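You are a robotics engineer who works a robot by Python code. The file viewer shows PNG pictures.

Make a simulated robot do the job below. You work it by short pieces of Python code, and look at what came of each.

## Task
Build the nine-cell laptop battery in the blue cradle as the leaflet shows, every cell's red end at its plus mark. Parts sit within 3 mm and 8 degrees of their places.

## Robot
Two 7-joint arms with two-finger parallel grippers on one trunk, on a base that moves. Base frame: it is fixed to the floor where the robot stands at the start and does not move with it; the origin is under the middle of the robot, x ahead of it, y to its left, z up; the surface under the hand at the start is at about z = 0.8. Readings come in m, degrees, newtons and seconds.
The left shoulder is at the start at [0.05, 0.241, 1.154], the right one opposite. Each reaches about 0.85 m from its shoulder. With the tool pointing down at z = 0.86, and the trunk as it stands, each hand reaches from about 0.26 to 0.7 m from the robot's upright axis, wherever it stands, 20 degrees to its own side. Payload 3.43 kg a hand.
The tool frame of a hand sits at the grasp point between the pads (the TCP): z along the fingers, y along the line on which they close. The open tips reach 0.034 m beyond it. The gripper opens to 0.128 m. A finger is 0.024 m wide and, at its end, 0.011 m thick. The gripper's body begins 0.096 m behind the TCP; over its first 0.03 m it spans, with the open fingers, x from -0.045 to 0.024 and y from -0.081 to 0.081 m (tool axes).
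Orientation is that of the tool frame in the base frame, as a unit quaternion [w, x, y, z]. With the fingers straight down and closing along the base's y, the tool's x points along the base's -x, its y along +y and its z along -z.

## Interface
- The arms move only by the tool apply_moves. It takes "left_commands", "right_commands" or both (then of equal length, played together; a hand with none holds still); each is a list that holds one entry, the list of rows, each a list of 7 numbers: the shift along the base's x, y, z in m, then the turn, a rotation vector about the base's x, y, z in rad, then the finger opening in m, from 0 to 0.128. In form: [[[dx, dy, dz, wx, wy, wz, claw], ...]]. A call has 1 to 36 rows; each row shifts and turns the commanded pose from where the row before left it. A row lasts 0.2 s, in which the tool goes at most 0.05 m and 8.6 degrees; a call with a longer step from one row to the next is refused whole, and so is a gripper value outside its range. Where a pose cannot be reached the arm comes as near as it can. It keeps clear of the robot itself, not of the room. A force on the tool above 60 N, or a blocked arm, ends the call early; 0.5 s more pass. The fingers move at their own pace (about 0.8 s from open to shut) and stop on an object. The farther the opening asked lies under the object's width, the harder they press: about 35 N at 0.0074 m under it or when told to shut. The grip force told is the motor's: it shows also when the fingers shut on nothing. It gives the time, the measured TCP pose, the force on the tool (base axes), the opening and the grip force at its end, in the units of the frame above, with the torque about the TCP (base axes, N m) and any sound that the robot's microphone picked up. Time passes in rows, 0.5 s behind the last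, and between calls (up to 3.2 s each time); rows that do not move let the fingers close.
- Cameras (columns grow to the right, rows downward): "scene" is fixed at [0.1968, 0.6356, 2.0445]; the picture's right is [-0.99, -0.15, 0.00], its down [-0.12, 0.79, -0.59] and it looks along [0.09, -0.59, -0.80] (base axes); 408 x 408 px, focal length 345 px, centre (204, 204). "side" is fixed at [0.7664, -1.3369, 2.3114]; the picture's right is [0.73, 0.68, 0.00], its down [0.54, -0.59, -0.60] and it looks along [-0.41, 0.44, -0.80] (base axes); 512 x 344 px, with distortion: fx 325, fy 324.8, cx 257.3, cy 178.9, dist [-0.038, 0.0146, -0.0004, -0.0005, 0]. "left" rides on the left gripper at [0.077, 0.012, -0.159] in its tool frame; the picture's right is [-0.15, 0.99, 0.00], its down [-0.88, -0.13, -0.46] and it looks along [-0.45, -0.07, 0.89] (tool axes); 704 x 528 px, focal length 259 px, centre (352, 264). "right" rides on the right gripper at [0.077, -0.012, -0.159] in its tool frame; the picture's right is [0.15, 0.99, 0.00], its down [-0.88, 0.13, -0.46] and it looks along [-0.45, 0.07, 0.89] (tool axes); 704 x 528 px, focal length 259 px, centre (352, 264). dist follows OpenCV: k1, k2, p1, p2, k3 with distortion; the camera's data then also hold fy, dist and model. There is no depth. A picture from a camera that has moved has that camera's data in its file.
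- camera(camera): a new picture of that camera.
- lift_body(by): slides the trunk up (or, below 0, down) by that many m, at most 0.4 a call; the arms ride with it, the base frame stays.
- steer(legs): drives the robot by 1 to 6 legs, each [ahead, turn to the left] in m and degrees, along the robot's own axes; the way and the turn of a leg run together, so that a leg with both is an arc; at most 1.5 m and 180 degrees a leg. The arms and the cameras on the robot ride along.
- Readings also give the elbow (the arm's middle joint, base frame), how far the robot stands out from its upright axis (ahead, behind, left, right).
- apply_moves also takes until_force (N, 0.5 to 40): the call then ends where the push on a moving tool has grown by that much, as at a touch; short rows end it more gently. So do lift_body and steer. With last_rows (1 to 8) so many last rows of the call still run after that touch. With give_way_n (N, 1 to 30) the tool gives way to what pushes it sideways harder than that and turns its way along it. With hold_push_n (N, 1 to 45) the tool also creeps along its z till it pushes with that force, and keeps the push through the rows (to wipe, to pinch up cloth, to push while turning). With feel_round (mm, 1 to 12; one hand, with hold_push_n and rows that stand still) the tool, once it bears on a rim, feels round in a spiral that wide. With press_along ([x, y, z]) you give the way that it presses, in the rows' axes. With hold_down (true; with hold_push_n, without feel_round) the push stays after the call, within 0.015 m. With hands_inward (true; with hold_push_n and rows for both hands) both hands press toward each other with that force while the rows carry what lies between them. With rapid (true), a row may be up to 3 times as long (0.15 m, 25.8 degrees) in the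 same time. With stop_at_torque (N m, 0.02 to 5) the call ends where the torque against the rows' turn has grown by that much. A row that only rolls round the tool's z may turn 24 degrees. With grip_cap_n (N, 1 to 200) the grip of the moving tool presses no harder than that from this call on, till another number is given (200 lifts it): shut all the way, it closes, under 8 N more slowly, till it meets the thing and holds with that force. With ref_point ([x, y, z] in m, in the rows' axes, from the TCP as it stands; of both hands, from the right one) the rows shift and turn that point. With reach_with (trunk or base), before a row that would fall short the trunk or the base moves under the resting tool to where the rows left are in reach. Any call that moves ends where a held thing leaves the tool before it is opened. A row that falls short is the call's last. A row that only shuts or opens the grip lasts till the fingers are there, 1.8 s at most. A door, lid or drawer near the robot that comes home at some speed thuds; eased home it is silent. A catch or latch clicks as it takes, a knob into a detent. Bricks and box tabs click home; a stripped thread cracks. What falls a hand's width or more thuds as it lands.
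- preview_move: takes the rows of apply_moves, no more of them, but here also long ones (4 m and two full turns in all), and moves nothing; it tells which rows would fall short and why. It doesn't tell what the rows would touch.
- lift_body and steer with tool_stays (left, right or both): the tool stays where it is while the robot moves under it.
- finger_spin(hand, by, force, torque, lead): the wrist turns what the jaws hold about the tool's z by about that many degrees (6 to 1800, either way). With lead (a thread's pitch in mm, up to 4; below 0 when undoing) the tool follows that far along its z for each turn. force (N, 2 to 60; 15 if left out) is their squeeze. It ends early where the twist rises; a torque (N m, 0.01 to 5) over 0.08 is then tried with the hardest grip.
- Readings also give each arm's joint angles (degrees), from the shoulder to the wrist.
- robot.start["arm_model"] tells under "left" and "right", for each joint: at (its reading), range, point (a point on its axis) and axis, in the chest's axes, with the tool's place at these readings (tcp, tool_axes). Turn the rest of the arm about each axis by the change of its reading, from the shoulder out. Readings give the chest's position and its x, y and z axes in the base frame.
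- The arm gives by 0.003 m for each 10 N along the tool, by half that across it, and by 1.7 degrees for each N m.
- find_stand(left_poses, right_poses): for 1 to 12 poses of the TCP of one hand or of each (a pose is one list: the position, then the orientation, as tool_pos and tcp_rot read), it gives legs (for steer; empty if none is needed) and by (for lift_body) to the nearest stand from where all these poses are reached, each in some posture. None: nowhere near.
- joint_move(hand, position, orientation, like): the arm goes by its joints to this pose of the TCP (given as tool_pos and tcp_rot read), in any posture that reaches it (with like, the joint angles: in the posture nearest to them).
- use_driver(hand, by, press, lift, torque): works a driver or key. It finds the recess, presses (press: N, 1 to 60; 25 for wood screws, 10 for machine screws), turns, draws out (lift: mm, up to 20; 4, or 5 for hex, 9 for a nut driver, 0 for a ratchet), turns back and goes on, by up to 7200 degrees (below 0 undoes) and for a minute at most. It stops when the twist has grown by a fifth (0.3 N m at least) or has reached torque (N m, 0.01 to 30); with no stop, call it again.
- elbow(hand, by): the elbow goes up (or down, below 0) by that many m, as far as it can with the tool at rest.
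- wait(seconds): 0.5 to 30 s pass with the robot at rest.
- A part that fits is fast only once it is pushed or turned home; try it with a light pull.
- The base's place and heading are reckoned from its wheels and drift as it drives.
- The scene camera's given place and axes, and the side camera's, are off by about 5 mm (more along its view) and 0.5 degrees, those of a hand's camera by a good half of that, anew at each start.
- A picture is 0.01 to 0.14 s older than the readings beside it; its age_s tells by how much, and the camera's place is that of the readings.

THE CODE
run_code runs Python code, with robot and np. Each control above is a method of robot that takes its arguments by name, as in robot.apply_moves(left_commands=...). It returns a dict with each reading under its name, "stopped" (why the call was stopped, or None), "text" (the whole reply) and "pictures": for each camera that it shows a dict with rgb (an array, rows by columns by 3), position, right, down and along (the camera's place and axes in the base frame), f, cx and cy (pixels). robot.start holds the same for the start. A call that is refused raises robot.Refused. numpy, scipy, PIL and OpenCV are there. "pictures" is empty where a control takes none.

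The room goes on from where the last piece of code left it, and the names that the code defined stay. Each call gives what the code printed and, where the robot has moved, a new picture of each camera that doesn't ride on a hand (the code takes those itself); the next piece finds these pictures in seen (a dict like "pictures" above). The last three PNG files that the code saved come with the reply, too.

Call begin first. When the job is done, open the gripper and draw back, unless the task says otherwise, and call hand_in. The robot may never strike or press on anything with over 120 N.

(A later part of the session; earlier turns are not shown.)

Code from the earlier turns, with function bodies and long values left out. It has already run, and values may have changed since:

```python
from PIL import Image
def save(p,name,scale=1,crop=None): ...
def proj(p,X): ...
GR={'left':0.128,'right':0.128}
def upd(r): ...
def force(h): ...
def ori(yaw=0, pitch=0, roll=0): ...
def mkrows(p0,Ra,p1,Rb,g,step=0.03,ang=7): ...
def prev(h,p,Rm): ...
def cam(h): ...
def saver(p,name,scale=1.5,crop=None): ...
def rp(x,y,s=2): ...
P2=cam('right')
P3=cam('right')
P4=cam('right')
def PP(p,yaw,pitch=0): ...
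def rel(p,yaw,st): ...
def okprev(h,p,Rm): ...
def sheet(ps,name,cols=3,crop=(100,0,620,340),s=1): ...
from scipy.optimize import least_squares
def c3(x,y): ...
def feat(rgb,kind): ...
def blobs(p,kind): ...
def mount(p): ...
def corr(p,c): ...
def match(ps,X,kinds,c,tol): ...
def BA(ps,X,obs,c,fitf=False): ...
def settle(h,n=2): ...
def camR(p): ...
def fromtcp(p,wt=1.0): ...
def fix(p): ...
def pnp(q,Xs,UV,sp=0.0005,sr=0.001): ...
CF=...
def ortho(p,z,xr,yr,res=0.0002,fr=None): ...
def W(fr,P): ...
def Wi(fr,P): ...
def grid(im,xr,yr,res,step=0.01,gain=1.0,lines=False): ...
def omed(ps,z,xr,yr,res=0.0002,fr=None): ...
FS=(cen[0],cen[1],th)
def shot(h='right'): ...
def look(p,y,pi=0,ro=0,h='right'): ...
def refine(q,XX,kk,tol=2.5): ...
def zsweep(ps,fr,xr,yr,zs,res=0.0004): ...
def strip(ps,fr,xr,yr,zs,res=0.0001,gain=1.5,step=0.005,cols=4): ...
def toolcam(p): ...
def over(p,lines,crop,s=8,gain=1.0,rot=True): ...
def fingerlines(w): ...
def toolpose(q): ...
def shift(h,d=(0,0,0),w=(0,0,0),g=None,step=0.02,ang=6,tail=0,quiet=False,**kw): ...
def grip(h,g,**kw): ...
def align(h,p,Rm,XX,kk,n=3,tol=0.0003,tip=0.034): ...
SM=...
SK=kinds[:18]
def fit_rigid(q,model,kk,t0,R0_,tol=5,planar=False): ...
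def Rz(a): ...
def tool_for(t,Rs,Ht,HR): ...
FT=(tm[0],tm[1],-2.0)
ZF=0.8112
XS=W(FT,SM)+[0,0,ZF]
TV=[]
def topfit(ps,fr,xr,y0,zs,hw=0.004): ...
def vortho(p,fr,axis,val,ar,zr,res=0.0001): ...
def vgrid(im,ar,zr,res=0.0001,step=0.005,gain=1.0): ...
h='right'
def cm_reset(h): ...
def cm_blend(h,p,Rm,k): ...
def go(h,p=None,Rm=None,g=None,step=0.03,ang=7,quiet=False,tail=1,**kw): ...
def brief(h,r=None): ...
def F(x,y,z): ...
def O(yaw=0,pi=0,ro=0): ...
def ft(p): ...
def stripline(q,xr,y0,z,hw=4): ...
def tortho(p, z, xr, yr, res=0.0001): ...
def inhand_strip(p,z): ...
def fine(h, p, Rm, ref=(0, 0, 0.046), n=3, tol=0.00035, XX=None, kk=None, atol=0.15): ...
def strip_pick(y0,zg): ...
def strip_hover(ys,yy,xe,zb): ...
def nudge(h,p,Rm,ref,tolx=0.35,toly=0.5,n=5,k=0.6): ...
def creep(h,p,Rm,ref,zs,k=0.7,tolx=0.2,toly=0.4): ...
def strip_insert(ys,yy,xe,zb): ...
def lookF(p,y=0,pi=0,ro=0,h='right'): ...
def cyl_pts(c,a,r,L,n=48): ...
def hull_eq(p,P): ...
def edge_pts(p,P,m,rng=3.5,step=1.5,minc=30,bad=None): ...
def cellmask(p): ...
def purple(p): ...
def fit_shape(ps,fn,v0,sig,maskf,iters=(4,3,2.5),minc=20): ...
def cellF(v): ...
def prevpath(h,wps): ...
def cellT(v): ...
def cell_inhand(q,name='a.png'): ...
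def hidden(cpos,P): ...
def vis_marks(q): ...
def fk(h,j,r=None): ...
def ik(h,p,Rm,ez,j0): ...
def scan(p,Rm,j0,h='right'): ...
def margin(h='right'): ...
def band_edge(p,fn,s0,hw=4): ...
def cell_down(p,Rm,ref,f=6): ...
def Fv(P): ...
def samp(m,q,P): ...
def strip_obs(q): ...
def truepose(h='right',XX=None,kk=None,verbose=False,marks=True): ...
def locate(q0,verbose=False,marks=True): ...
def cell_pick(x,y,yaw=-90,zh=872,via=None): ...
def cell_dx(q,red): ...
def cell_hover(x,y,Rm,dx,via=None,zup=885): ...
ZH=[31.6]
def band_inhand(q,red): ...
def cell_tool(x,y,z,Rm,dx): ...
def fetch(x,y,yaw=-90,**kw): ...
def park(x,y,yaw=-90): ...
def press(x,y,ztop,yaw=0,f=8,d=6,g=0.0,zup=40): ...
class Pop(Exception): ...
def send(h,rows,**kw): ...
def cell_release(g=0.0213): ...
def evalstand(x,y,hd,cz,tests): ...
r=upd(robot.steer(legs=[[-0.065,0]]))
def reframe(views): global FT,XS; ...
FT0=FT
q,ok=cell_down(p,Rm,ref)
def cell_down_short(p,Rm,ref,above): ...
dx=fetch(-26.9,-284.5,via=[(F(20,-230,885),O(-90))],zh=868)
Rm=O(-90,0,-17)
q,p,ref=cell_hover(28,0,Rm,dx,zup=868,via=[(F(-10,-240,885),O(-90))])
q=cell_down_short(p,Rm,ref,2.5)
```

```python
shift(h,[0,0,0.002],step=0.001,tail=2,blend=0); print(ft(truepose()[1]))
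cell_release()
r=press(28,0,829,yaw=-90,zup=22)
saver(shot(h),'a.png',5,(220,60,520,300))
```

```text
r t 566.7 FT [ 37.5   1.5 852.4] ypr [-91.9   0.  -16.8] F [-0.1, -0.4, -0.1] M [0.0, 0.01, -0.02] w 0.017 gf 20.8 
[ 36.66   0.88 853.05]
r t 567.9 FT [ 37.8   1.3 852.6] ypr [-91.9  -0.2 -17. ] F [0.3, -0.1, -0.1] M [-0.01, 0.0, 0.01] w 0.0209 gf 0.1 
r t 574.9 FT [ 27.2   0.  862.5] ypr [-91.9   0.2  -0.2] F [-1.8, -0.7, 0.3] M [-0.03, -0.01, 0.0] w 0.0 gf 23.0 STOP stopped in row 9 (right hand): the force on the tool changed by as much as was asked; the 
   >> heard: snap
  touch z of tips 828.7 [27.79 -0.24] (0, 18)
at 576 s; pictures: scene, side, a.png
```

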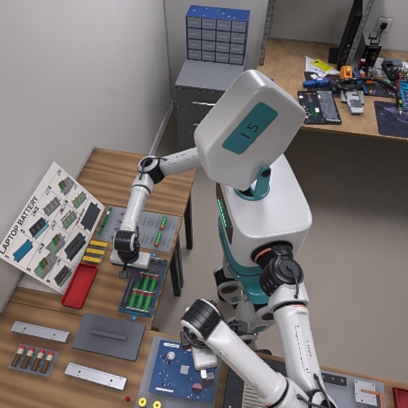

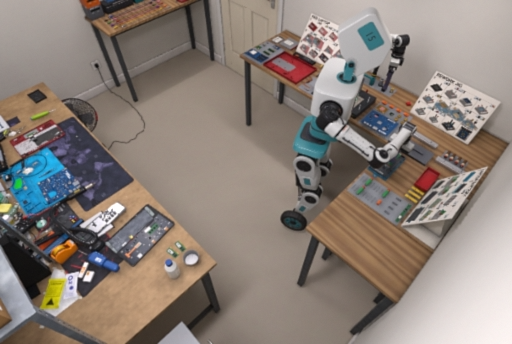

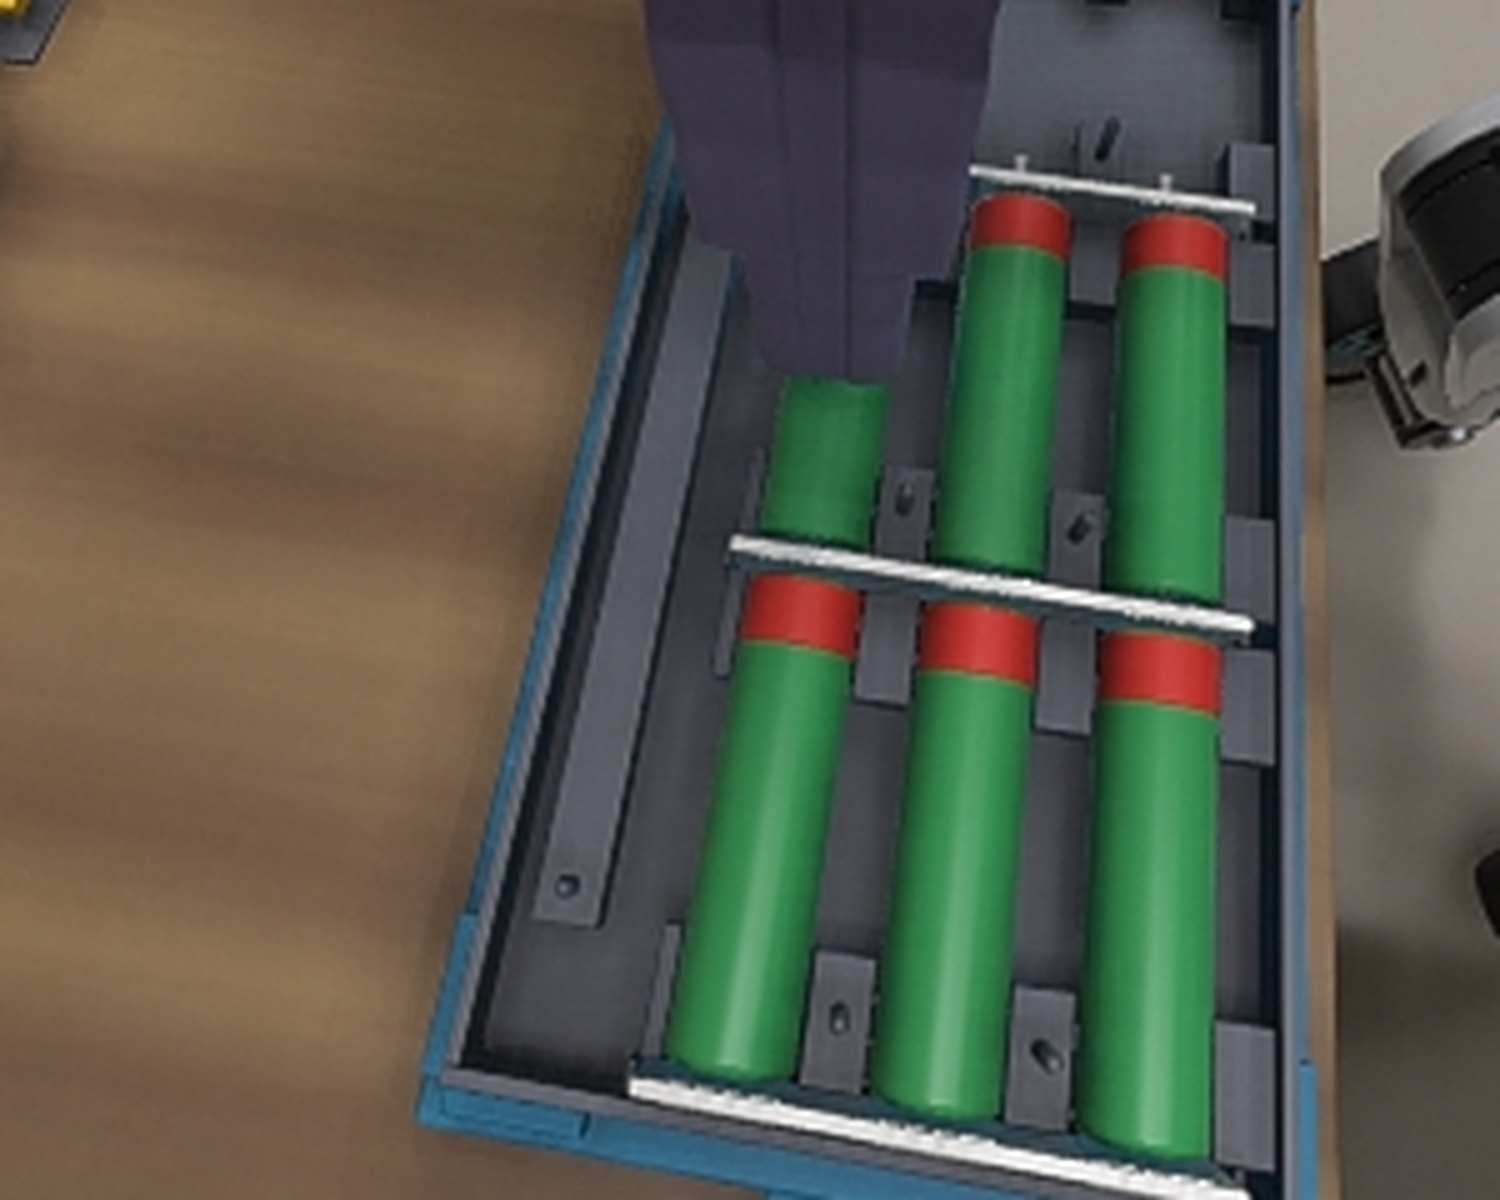

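```python
shift(h,[0,0,0.02],quiet=True)
go(h,F(100,-180,895),O(-180),g=0.026,quiet=True)
go(h,F(123,-200.3,885),O(-268),quiet=True); m_=margin()
assert m_>4
dx=fetch(123.3,-200.3,yaw=-270)
Rm=O(-90,0,-20)
q,p,ref=cell_hover(-28,-70.4,Rm,dx,via=[(F(80,-160,895),O(-180))])
saver(q,'a.png',5,(220,60,520,300))
```

```text
joints [  55.2   44.   -61.4   99.3 -113.4   96.   158.6] margin 13 at j7 elbow [0.4865, -0.3507, 1.0939]
 joints [  52.8   43.4  -62.5   97.4 -115.6   92.9  159. ] margin 13 at j7 elbow [0.481, -0.3515, 1.0828]
tool [ 122.21 -199.69  856.95] cell [ 122.22 -198.93  811.      0.08    8.86   61.71] 127 0.23
r t 587.8 FT [ 123.1 -200.1  842.4] ypr [88.1  0.2  0.1] F [0.1, -0.5, -0.2] M [-0.01, 0.02, -0.04] w 0.0168 gf 19.2 
grip at [ 123.18 -200.43  842.53]
band -22.21
dx -0.11 -0.13 ZH [np.float64(31.52249999999998)]
in hand [-0.36  0.43 31.6   0.09  8.83 64.   -0.  ] 96 0.41
 z 874.3 err [0.12 0.29] deg [ 0.17 -0.13 -0.14] marks (3, 16) F [-0.1  0.6 -0.1]
 z 871.2 err [0.15 0.36] deg [ 0.15 -0.13 -0.12] marks (3, 16) F [ 0.8  0.2 -1.4]
 z 869.1 err [0.13 0.39] deg [ 0.13 -0.16 -0.16] marks (3, 16) F [ 0.   0.2 -0.7]
 joints [ 62.4  24.6 -76.7  91.6 -94.8  93.   -3.3] margin 22 at j6 elbow [0.5107, -0.2452, 1.091]
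 z 869.1 err [0.14 0.39] deg [ 0.13 -0.16 -0.16] marks (3, 16) F [ 0.   0.2 -0.7]
at 599 s; pictures: scene, side, b.png, a.png
```

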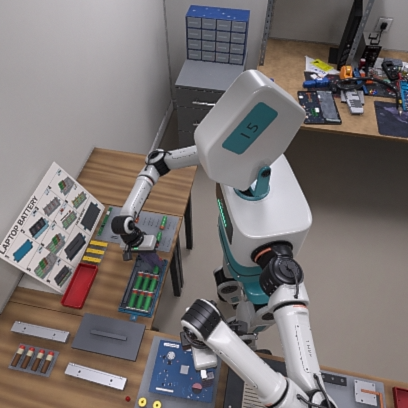

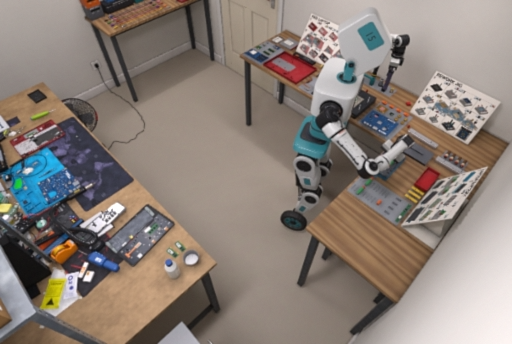

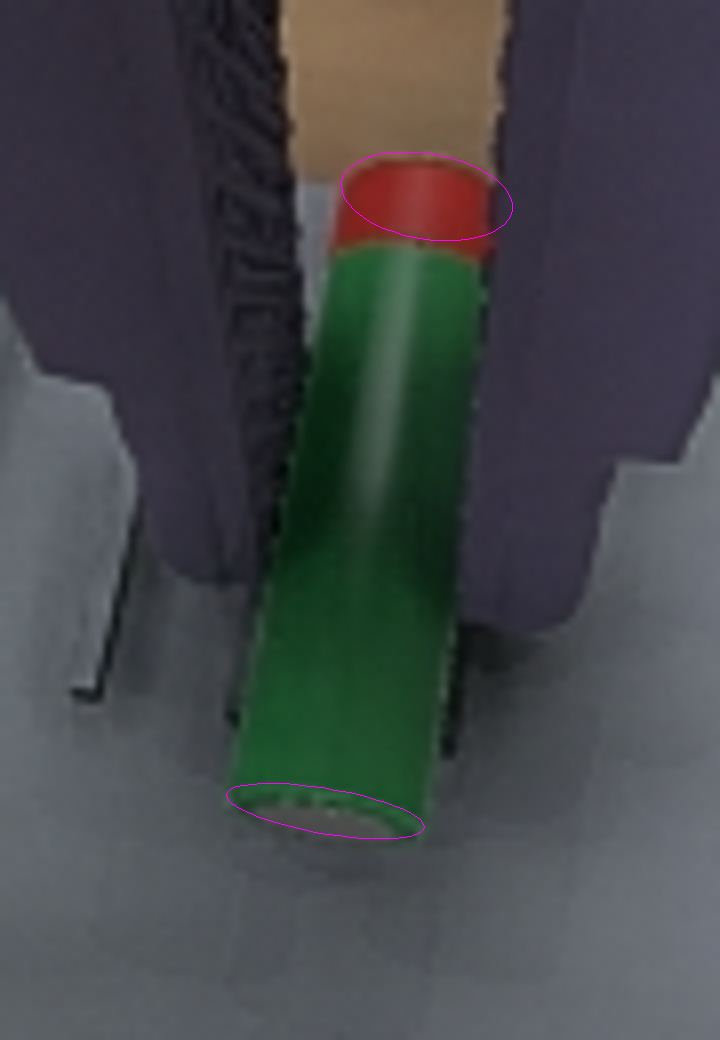

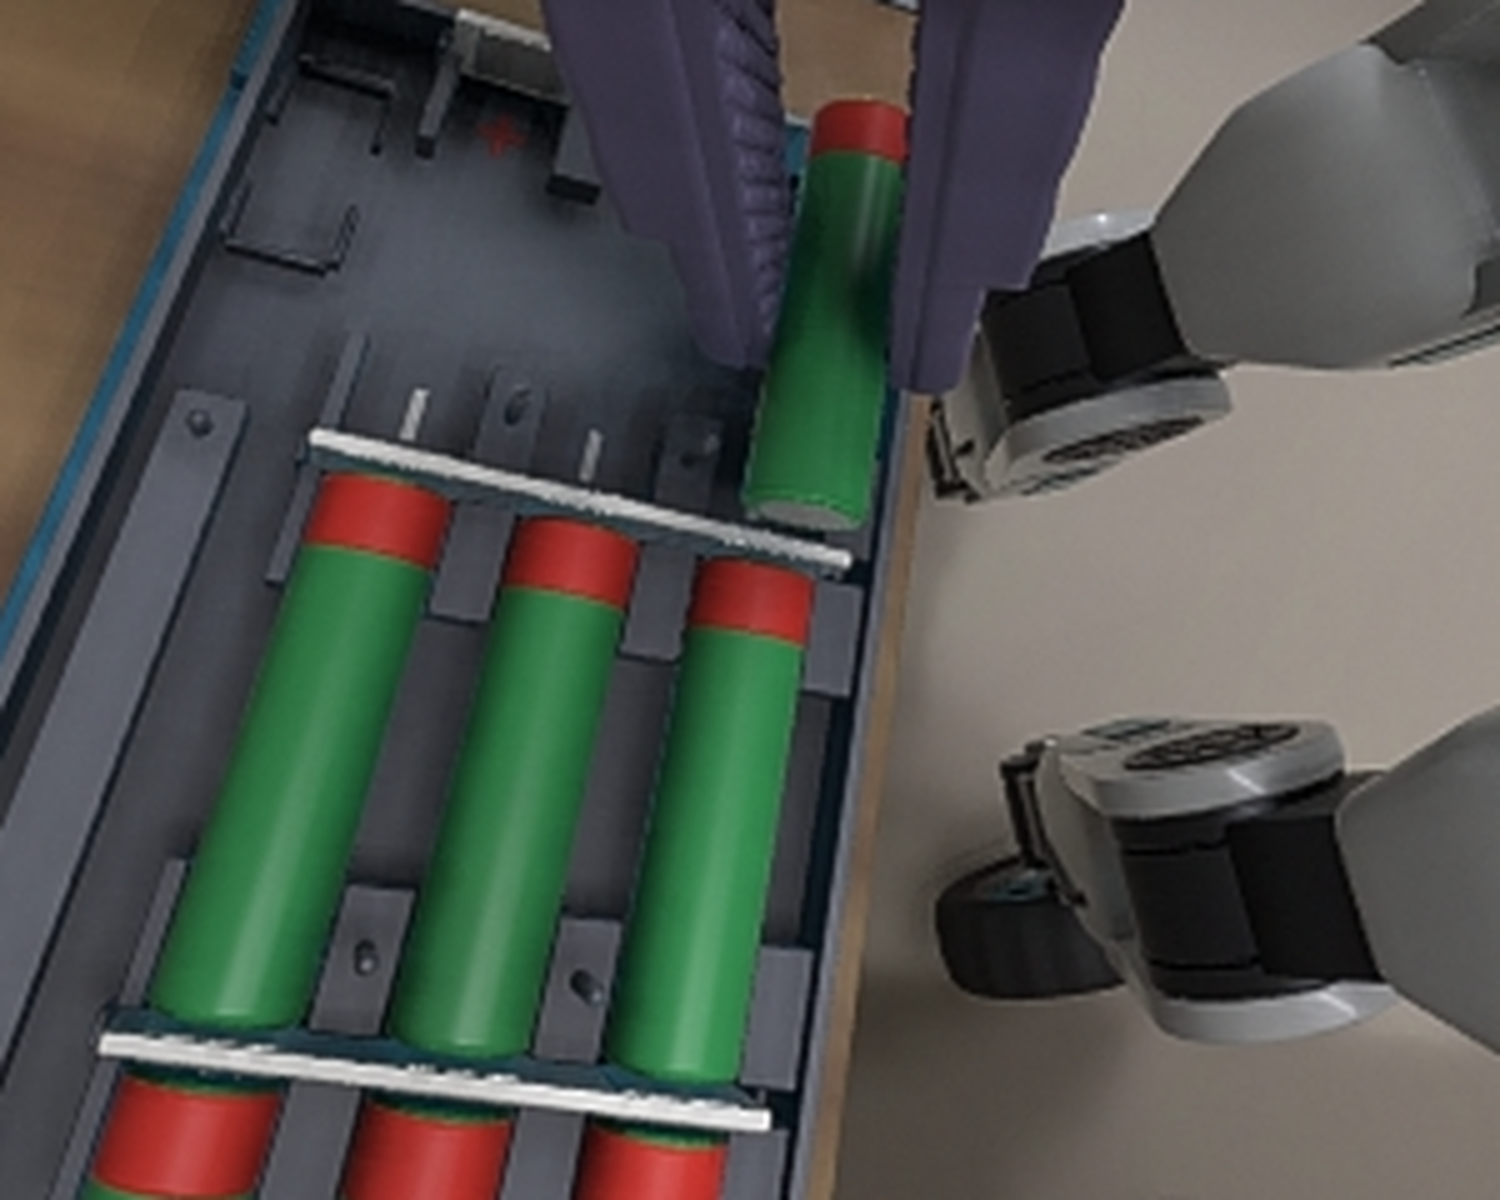

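```python
q,ok=cell_down(p,Rm,ref); print(ok); assert ok
cell_release()
q,pt=cell_pick(10.4,-199.95,via=[(F(10,-150,890),O(-90))])
shift(h,[0,0,0.015],quiet=True)
park(123.3,-199.95)
go(h,F(115,-200,895),O(-180),g=0.026,quiet=True)
go(h,F(123,-200,885),O(-268),quiet=True); m_=margin(); assert m_>4
dx=fetch(123.3,-199.95,yaw=-270)
q,p,ref=cell_hover(0,-70.4,Rm,dx,via=[(F(80,-160,895),O(-180))])
saver(q,'a.png',5,(220,60,520,300))
```

```text
z 860.5 err [-0.21  0.42] deg [ 0.11 -0.13 -0.15] marks (3, 16) F [ 0.   1.1 -1.2]
r t 604.2 FT [-17.8 -70.7 848.9] ypr [-91.9  -0.2 -20. ] F [0.4, -0.3, 1.2] M [0.03, -0.03, 0.03] w 0.0168 gf 19.9 STOP stopped in row 15 (right hand): the force on the tool changed by as much as was asked; the
   >> heard: snap
cell at [-28.4  -71.12 818.92] (3, 15)
True
r t 605.4 FT [-17.6 -71.  850.5] ypr [-92.    0.1 -20.3] F [-2.0, -1.3, 3.6] M [-0.05, 0.02, -0.02] w 0.0225 gf 0.1 
 joints [  60.1   49.7  -81.   120.  -113.5   87.4    1.7] margin 24 at j4 elbow [0.486, -0.3765, 1.1151]
tool [  11.12 -199.73  856.97] cell [  10.48 -200.06  811.      0.04    8.66   63.92] 124 0.18
r t 614.8 FT [  10.  -199.9  842.5] ypr [-92.1  -0.2   0. ] F [-0.2, 0.5, -0.8] M [0.0, 0.01, 0.01] w 0.0168 gf 19.9 
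grip at [  10.33 -199.89  842.64]
[ 123.88 -199.75  852.45]
r t 622.5 FT [ 123.5 -200.8  842.7] ypr [-92.1  -0.1  -0.1] F [0.2, -0.2, 0.3] M [0.0, 0.0, -0.02] w 0.0167 gf 21.0 STOP stopped in row 13 (right hand): the force on the tool changed by as much as was asked; the
r t 623.7 FT [ 123.5 -200.9  842.7] ypr [-92.1  -0.2   0. ] F [-0.7, 0.3, 0.3] M [-0.01, -0.01, 0.04] w 0.0251 gf 0.0 
 joints [  54.3   43.8  -59.9   99.6 -114.2   97.1  158.2] margin 14 at j7 elbow [0.4825, -0.3528, 1.0912]
 joints [  52.    42.9  -61.    97.4 -116.5   94.1  158.8] margin 13 at j7 elbow [0.4787, -0.3506, 1.0804]
tool [ 122.43 -200.24  857.56] cell [ 122.34 -198.92  811.     -0.06    8.87   61.62] 126 0.23
r t 636.7 FT [ 123.7 -199.8  842.8] ypr [87.9 -0.1  0.1] F [0.2, 0.2, -0.4] M [0.0, 0.0, 0.01] w 0.0166 gf 20.2 
grip at [ 123.12 -200.1   843.24]
band -22.87
dx -0.77 -0.15 ZH [np.float64(32.05500000000001)]
in hand [-0.09  0.45 31.6   0.29  8.85 64.   -0.  ] 91 0.19
 z 873.9 err [-0.05 -0.33] deg [-0.22 -0.07 -0.19] marks (1, 14) F [0.2 0.  0.2]
 z 871.7 err [ 0.11 -0.32] deg [-0.17 -0.05 -0.13] marks (1, 14) F [-0.1 -0.8 -0.1]
 z 870.6 err [ 0.1  -0.28] deg [-0.2   0.   -0.15] marks (1, 14) F [-0.6 -0.5 -1.6]
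 joints [ 62.9  23.8 -74.6  86.  -95.   94.6  -8.3] margin 20 at j6 elbow [0.5163, -0.2425, 1.0906]
 z 870.7 err [ 0.1  -0.28] deg [-0.2   0.   -0.15] marks (1, 14) F [-0.6 -0.5 -1.6]
at 648 s; pictures: scene, side, b.png, a.png
```

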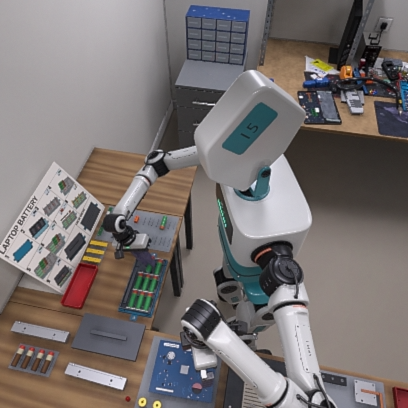

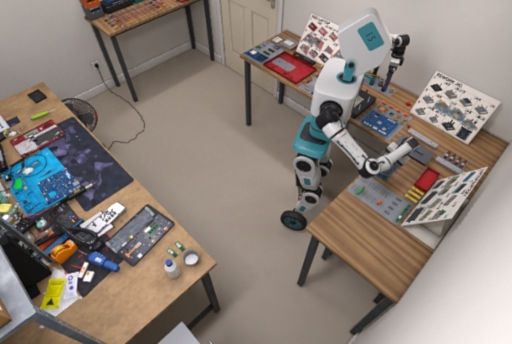

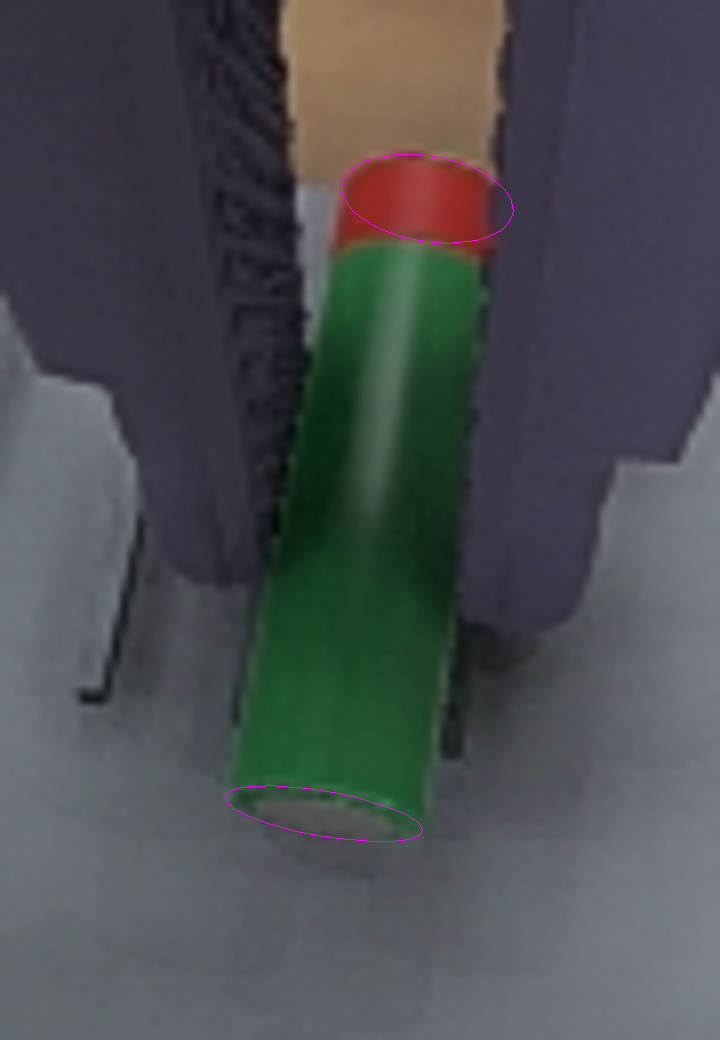

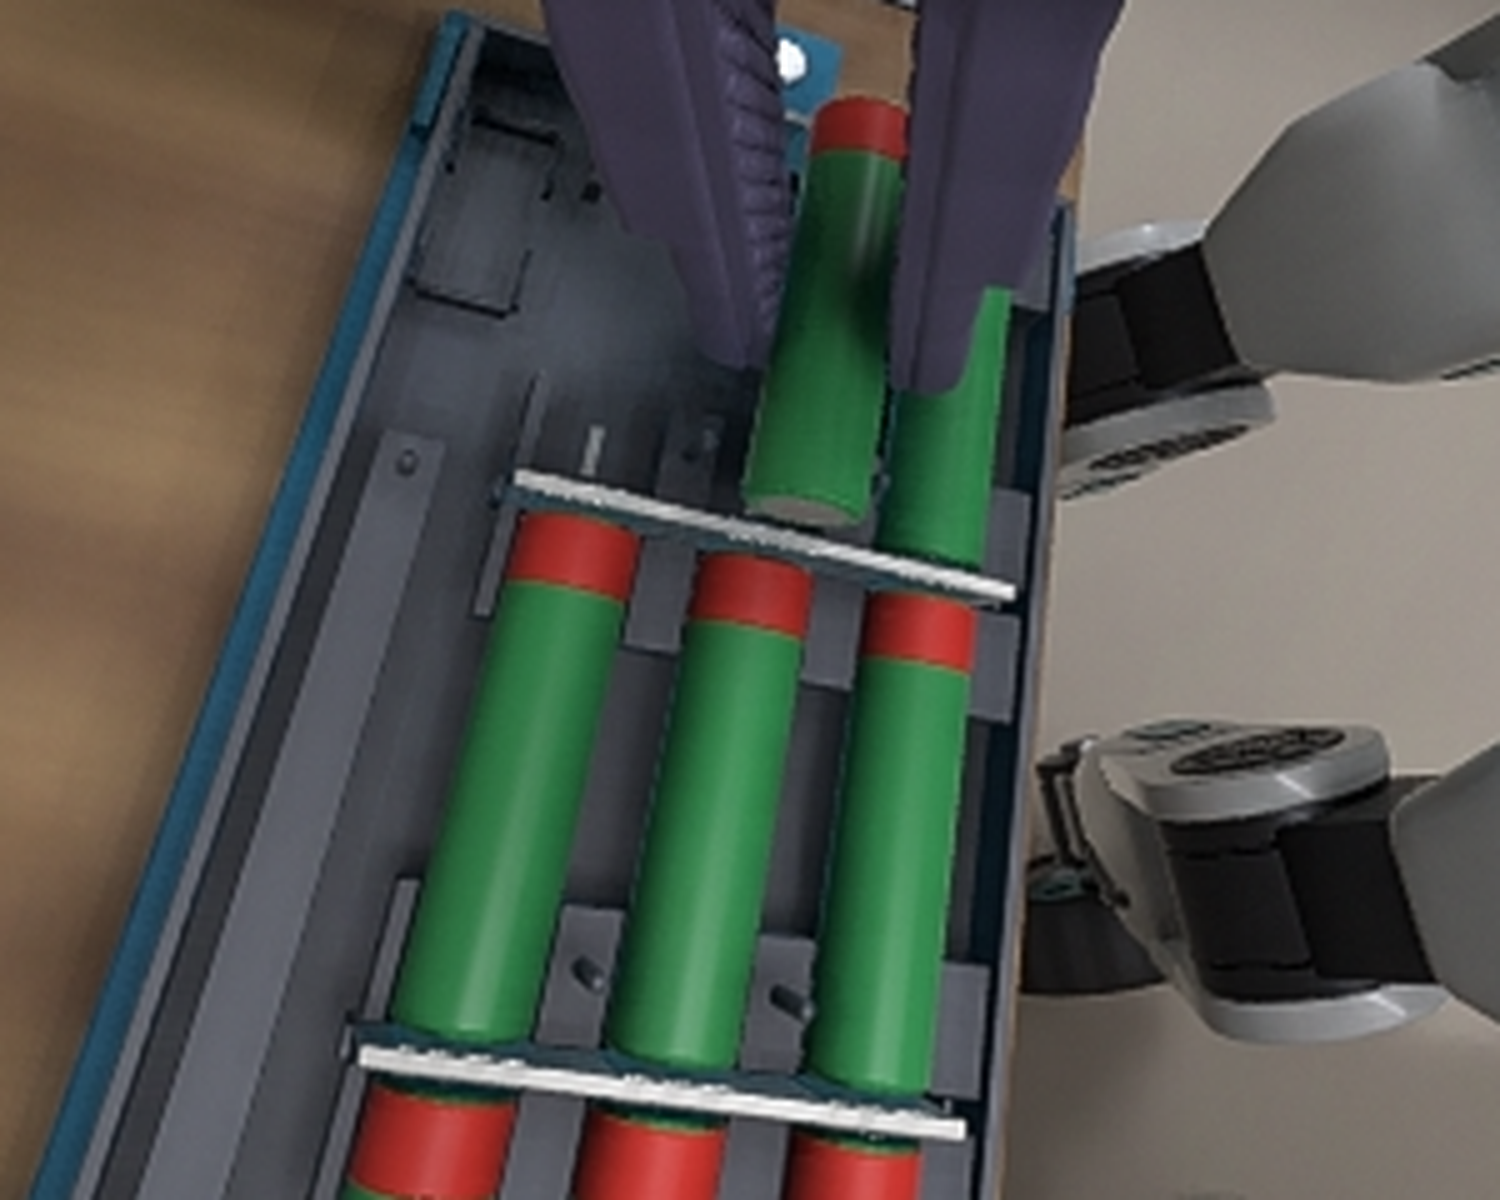

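```python
q,ok=cell_down(p,Rm,ref); print(ok); assert ok
cell_release()
q,pt=cell_pick(10.3,-284.5,via=[(F(15,-200,890),O(-90))])
shift(h,[0,0,0.015],quiet=True)
go(h,F(70,-210,890),O(-90),quiet=True)
park(123.3,-199.95)
go(h,F(115,-200,895),O(-180),g=0.026,quiet=True)
go(h,F(123,-200,885),O(-268),quiet=True); m_=margin(); assert m_>4
dx=fetch(123.3,-199.95,yaw=-270)
Rm=O(-90,0,-12)
q,p,ref=cell_hover(28,-70.4,Rm,dx,via=[(F(80,-160,895),O(-180))])
q=cell_down_short(p,Rm,ref,4.3+31.6-ZH[0])
saver(q,'a.png',5,(220,60,520,300))
```

```text
z 861.2 err [-0.07  0.02] deg [-0.17 -0.06 -0.19] marks (1, 14) F [-0.5  0.3 -0.7]
r t 653.0 FT [ 10.3 -70.  849.3] ypr [-91.8   0.2 -20. ] F [-1.0, -0.6, 0.9] M [0.01, 0.01, 0.02] w 0.0168 gf 20.0 STOP stopped in row 15 (right hand): the force on the tool changed by as much as was asked; the
   >> heard: snap
cell at [ -0.49 -71.01 818.67] (1, 16)
True
r t 654.1 FT [ 11.8 -68.8 850.5] ypr [-91.8   0.3 -19.8] F [1.9, 0.8, 3.0] M [-0.03, 0.03, 0.0] w 0.0237 gf 0.1 
 joints [  54.2   66.7  -77.2  127.2 -113.4   82.2   -7.1] margin 17 at j4 elbow [0.4372, -0.4489, 1.1413]
tool [  11.21 -283.84  856.71] cell [  10.85 -285.4   811.      0.05    8.7    64.17] 123 0.14
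r t 664.2 FT [  11.4 -283.3  842.3] ypr [-91.9   0.1   0.1] F [1.1, -0.1, 0.4] M [0.0, -0.01, -0.01] w 0.0171 gf 20.3 
grip at [   9.92 -284.62  843.21]
[ 123.2  -200.29  852.45]
r t 672.9 FT [ 122.7 -200.5  842.3] ypr [-91.9   0.2   0.2] F [-0.3, 1.4, 0.8] M [0.01, -0.02, 0.02] w 0.017 gf 20.3 STOP stopped in row 13 (right hand): the force on the tool changed by as much as was asked; the
r t 673.9 FT [ 122.7 -200.6  842.2] ypr [-91.9   0.2   0.2] F [0.0, 0.9, 0.4] M [0.01, -0.01, -0.02] w 0.0249 gf 0.0 
 joints [  53.5   43.1  -58.2   99.6 -115.1   98.5  157.8] margin 14 at j7 elbow [0.4855, -0.3487, 1.0868]
 joints [  51.1   42.5  -59.3   97.6 -117.4   95.3  158.4] margin 14 at j7 elbow [0.4773, -0.348, 1.0732]
tool [ 123.49 -200.1   858.57] cell [ 120.67 -198.85  811.     -0.06    8.86   61.94] 126 0.2
r t 686.6 FT [ 122.1 -199.9  842.8] ypr [88.1 -0.1 -0.1] F [0.7, 0.0, -0.9] M [-0.02, 0.02, 0.0] w 0.0167 gf 21.0 
grip at [ 121.8  -200.59  843.28]
band -22.73
dx -0.63 -0.64 ZH [np.float64(32.08499999999998)]
in hand [ 0.1   0.38 31.6  -0.22  8.85 64.   -0.  ] 90 0.21
 z 876.2 err [ 0.54 -0.14] deg [ 0.07 -0.1   0.13] marks (0, 16) F [0.6 0.4 0. ]
 z 872.7 err [ 0.62 -0.19] deg [ 0.1  -0.15  0.14] marks (0, 17) F [ 0.9 -0.2  0.1]
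 z 871.0 err [ 0.3  -0.24] deg [ 0.08 -0.16  0.2 ] marks (0, 17) F [ 0.4 -0.9 -0.5]
 joints [  64.7   24.3  -76.    88.3 -100.9   93.5   -6.2] margin 22 at j6 elbow [0.5142, -0.2448, 1.0949]
 z 871.0 err [ 0.27 -0.24] deg [ 0.08 -0.16  0.2 ] marks (0, 15) F [ 0.4 -0.9 -0.5]
 z 862.0 err [-0.14 -0.34] deg [ 0.09 -0.2   0.12] marks (0, 15) F [ 0.8 -0.8 -0.6]
r t 700.9 FT [ 34.9 -69.4 855.3] ypr [-92.1  -0.1 -12.1] F [0.7, 0.3, -0.4] M [0.01, 0.0, -0.02] w 0.017 gf 21.0 
cell at [ 28.3  -70.02 823.75] (0, 19)
at 701 s; pictures: scene, side, b.png, a.png
```

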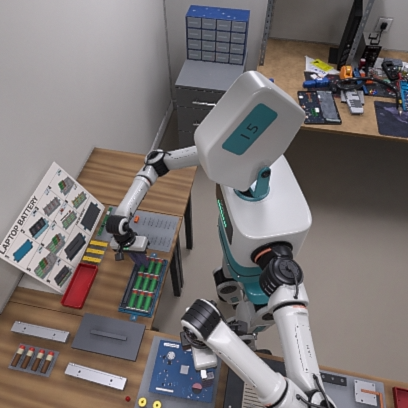

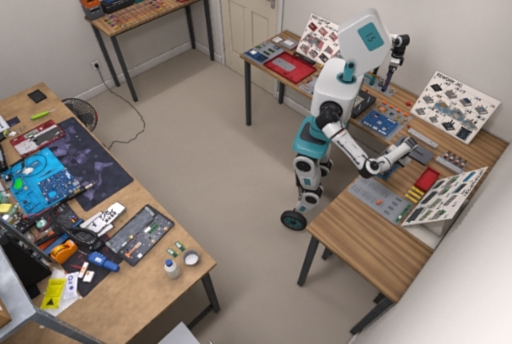

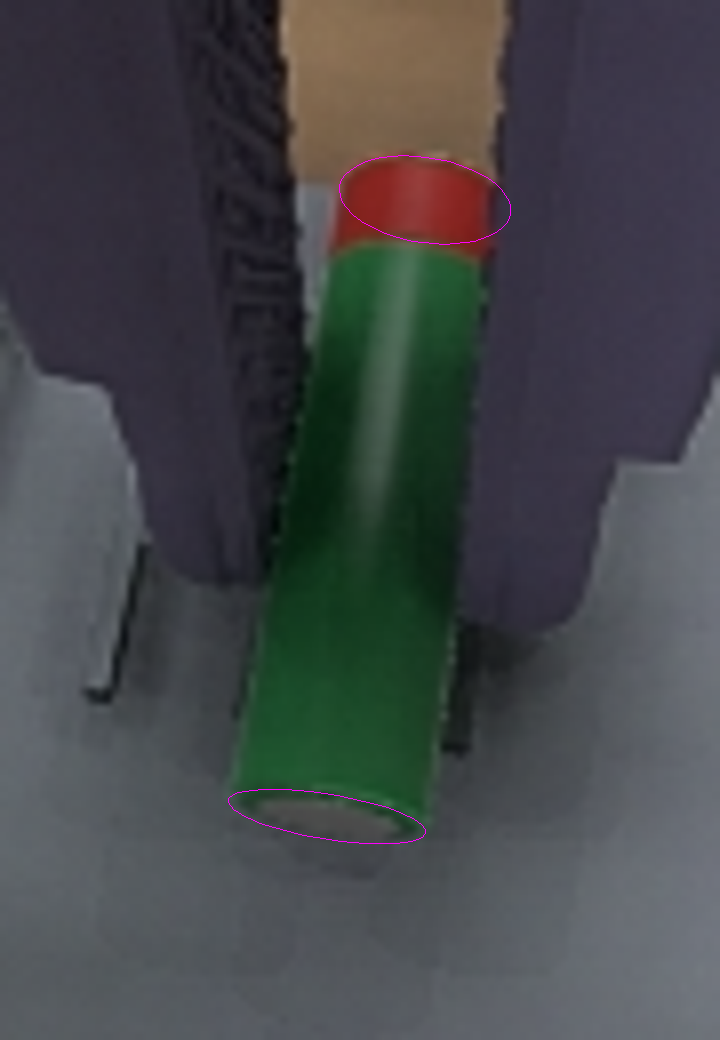

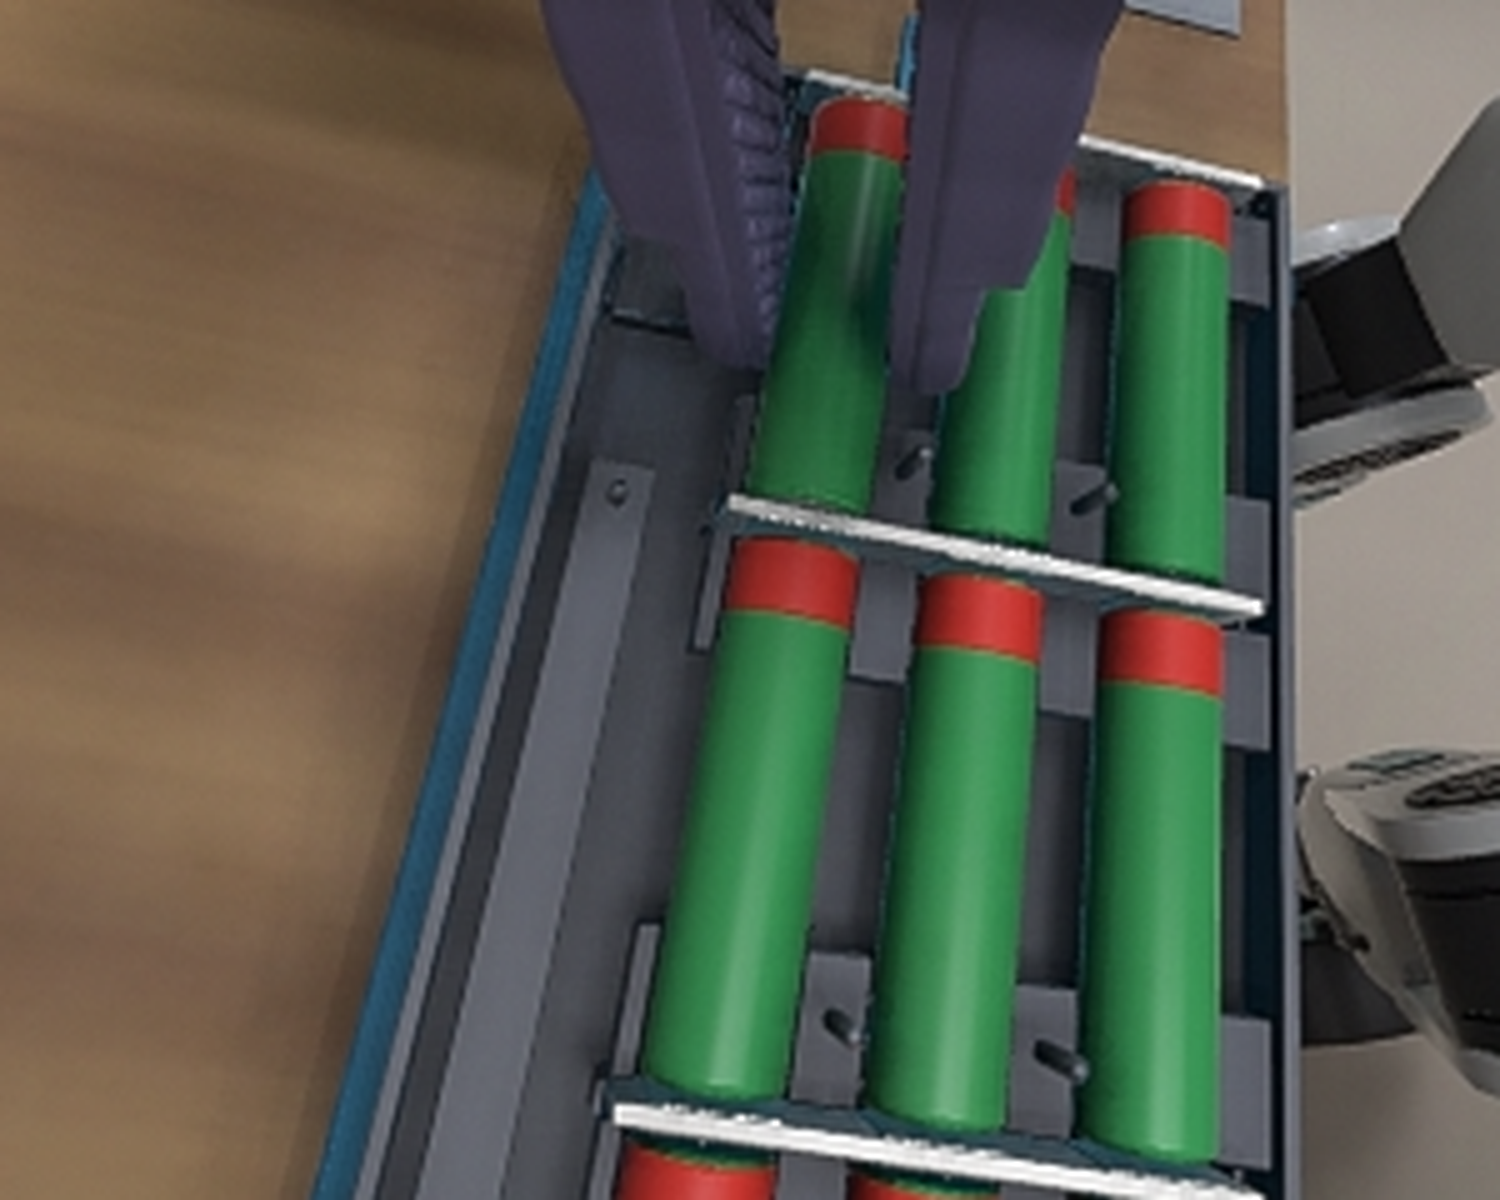

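```python
cell_release()
r=press(28,-70.4,829,yaw=-90,zup=22)
assert 'snap' in r['text']
go(h,F(20,-100,930),O(-45),g=0.1,quiet=True)
r=upd(robot.steer(legs=[[0.08,0]])); print(r['stopped'],r['robot x, y, heading'])
r=upd(robot.lift_body(by=-0.06)); cm_reset('right'); cm_reset('left'); brief(h); print(r['chest position'])
qs=reframe([((60,-60,900),0),((60,20,910),0),((20,-20,905),-45),((10,-60,900),-90),((20,40,905),-90),((90,-40,900),-20),((90,60,900),0)])
xr=(-0.06,0.08);yr=(-0.145,0.145)
qs=[locate(q)[0] for q in qs]
save(grid(omed(qs,0.826,xr,yr,0.0002,FT),xr,yr,0.0002,gain=1.2),'a.png')
```

```text
r t 702.1 FT [ 34.8 -69.4 855.3] ypr [-92.1  -0.1 -12.1] F [-0.4, 0.0, 0.6] M [-0.01, -0.04, 0.0] w 0.021 gf 0.1 
r t 709.1 FT [ 28.5 -70.7 861.7] ypr [-92.1   0.2   0.2] F [0.0, -0.2, 1.5] M [-0.02, -0.02, -0.01] w 0.0002 gf 23.6 STOP stopped in row 9 (right hand): the force on the tool changed by as much as was asked; the 
   >> heard: snap
  touch z of tips 828.8 [ 28.35 -71.05] (0, 18)
None [0.1766, 0.0059, 20.6]
r t 714.3 FT [ 93.2 -68.1 872. ] ypr [-46.9  -0.2  -0.2] F [-0.1, 0.4, 0.5] M [0.03, -0.01, 0.01] w 0.0999 gf 0.0 
[0.1747, 0.0069, 1.1571]
[[-0.69 -0.54 -0.67 -0.08  0.   28.  ]
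 [ 0.29 -0.55  0.59  0.09  0.   28.  ]
 [ 0.74  0.17  0.12 -0.03  0.   26.  ]
 [ 0.54 -0.39  0.03  0.03  0.   21.  ]
 [ 0.17  0.35 -0.54 -0.01  0.   20.  ]
 [-0.65  0.34 -0.07 -0.03  0.   26.  ]
 [-0.42  0.62  0.31  0.04  0.   26.  ]] (np.float64(0.4985758945527243), np.float64(0.1234800757807327), np.float64(-1.9943940036626637))
at 727 s; pictures: scene, side, a.png
```

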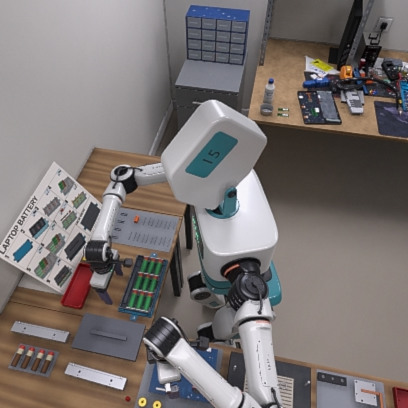

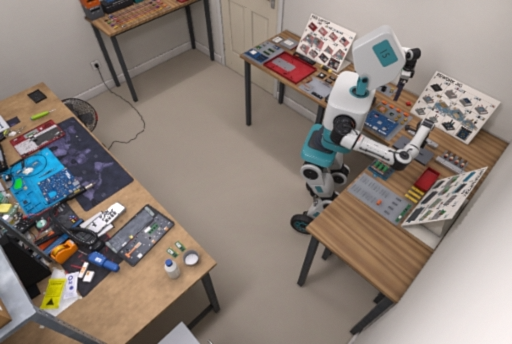

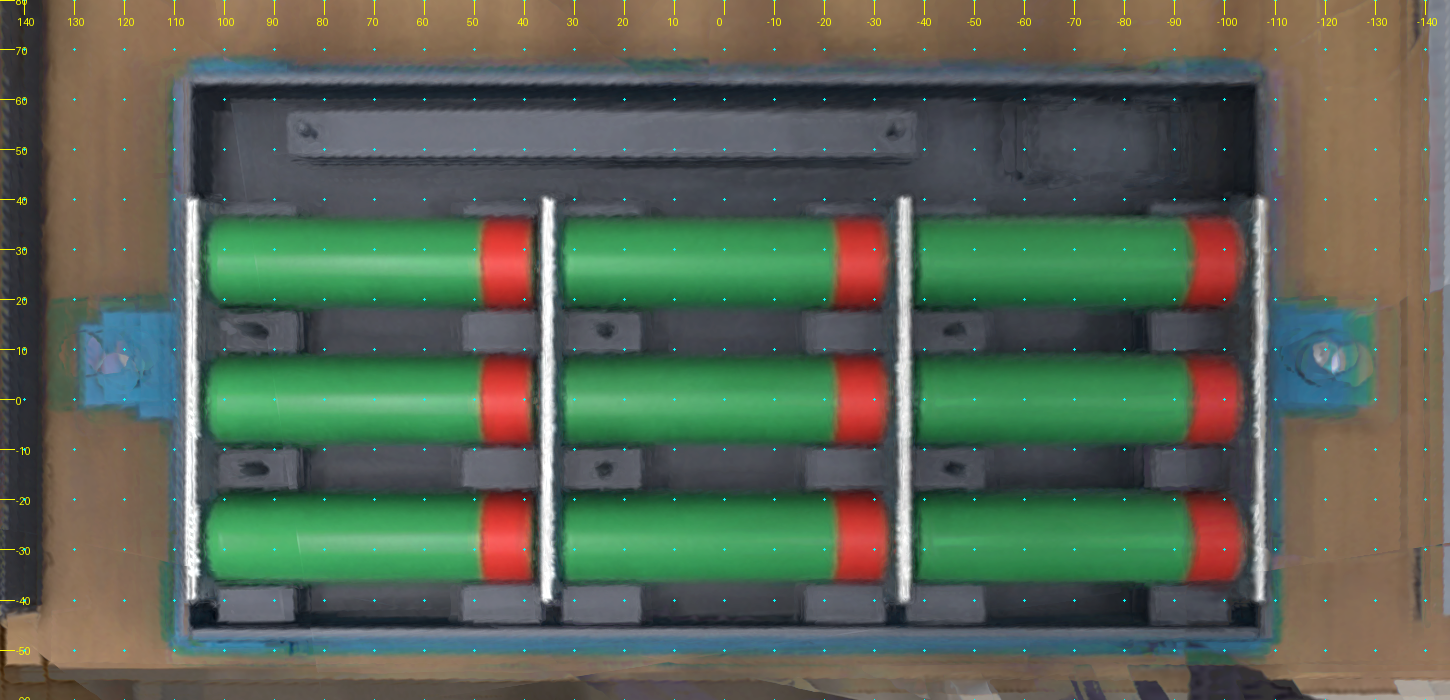

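```python
def crop_r(p,cx,cy,w,hh,s):
    im=Image.fromarray(p['rgb']).crop((cx-w,cy-hh,cx+w,cy+hh)); return np.array(im.resize((2*w*s,2*hh*s),Image.LANCZOS).rotate(180))
a1=crop_r(P3,345,170,45,35,8); a2=crop_r(P2,400,190,45,35,8)
a3=crop_r(P2,300,160,45,35,8); a4=crop_r(P4,315,170,45,35,8)
save(np.vstack([np.hstack([a1,a2]),np.hstack([a3,a4])]),'a.png')
GG=[p for p in CF if np.linalg.norm((p['position']-W(FS,[0.054,-0.08,0]))[:2])<0.16]
save(strip(GG,FS,(0.040,0.068),(-0.102,-0.057),[0.805,0.806,0.807,0.808,0.809,0.810],gain=2.2,cols=3),'b.png')
FT1=FT0
save(strip(TV,FT0,(0.117,0.143),(-0.303,-0.258),[0.814,0.816,0.817,0.818,0.819,0.820],gain=1,cols=3),'c.png')
```

```text
at 727 s; pictures: a.png, b.png, c.png
```

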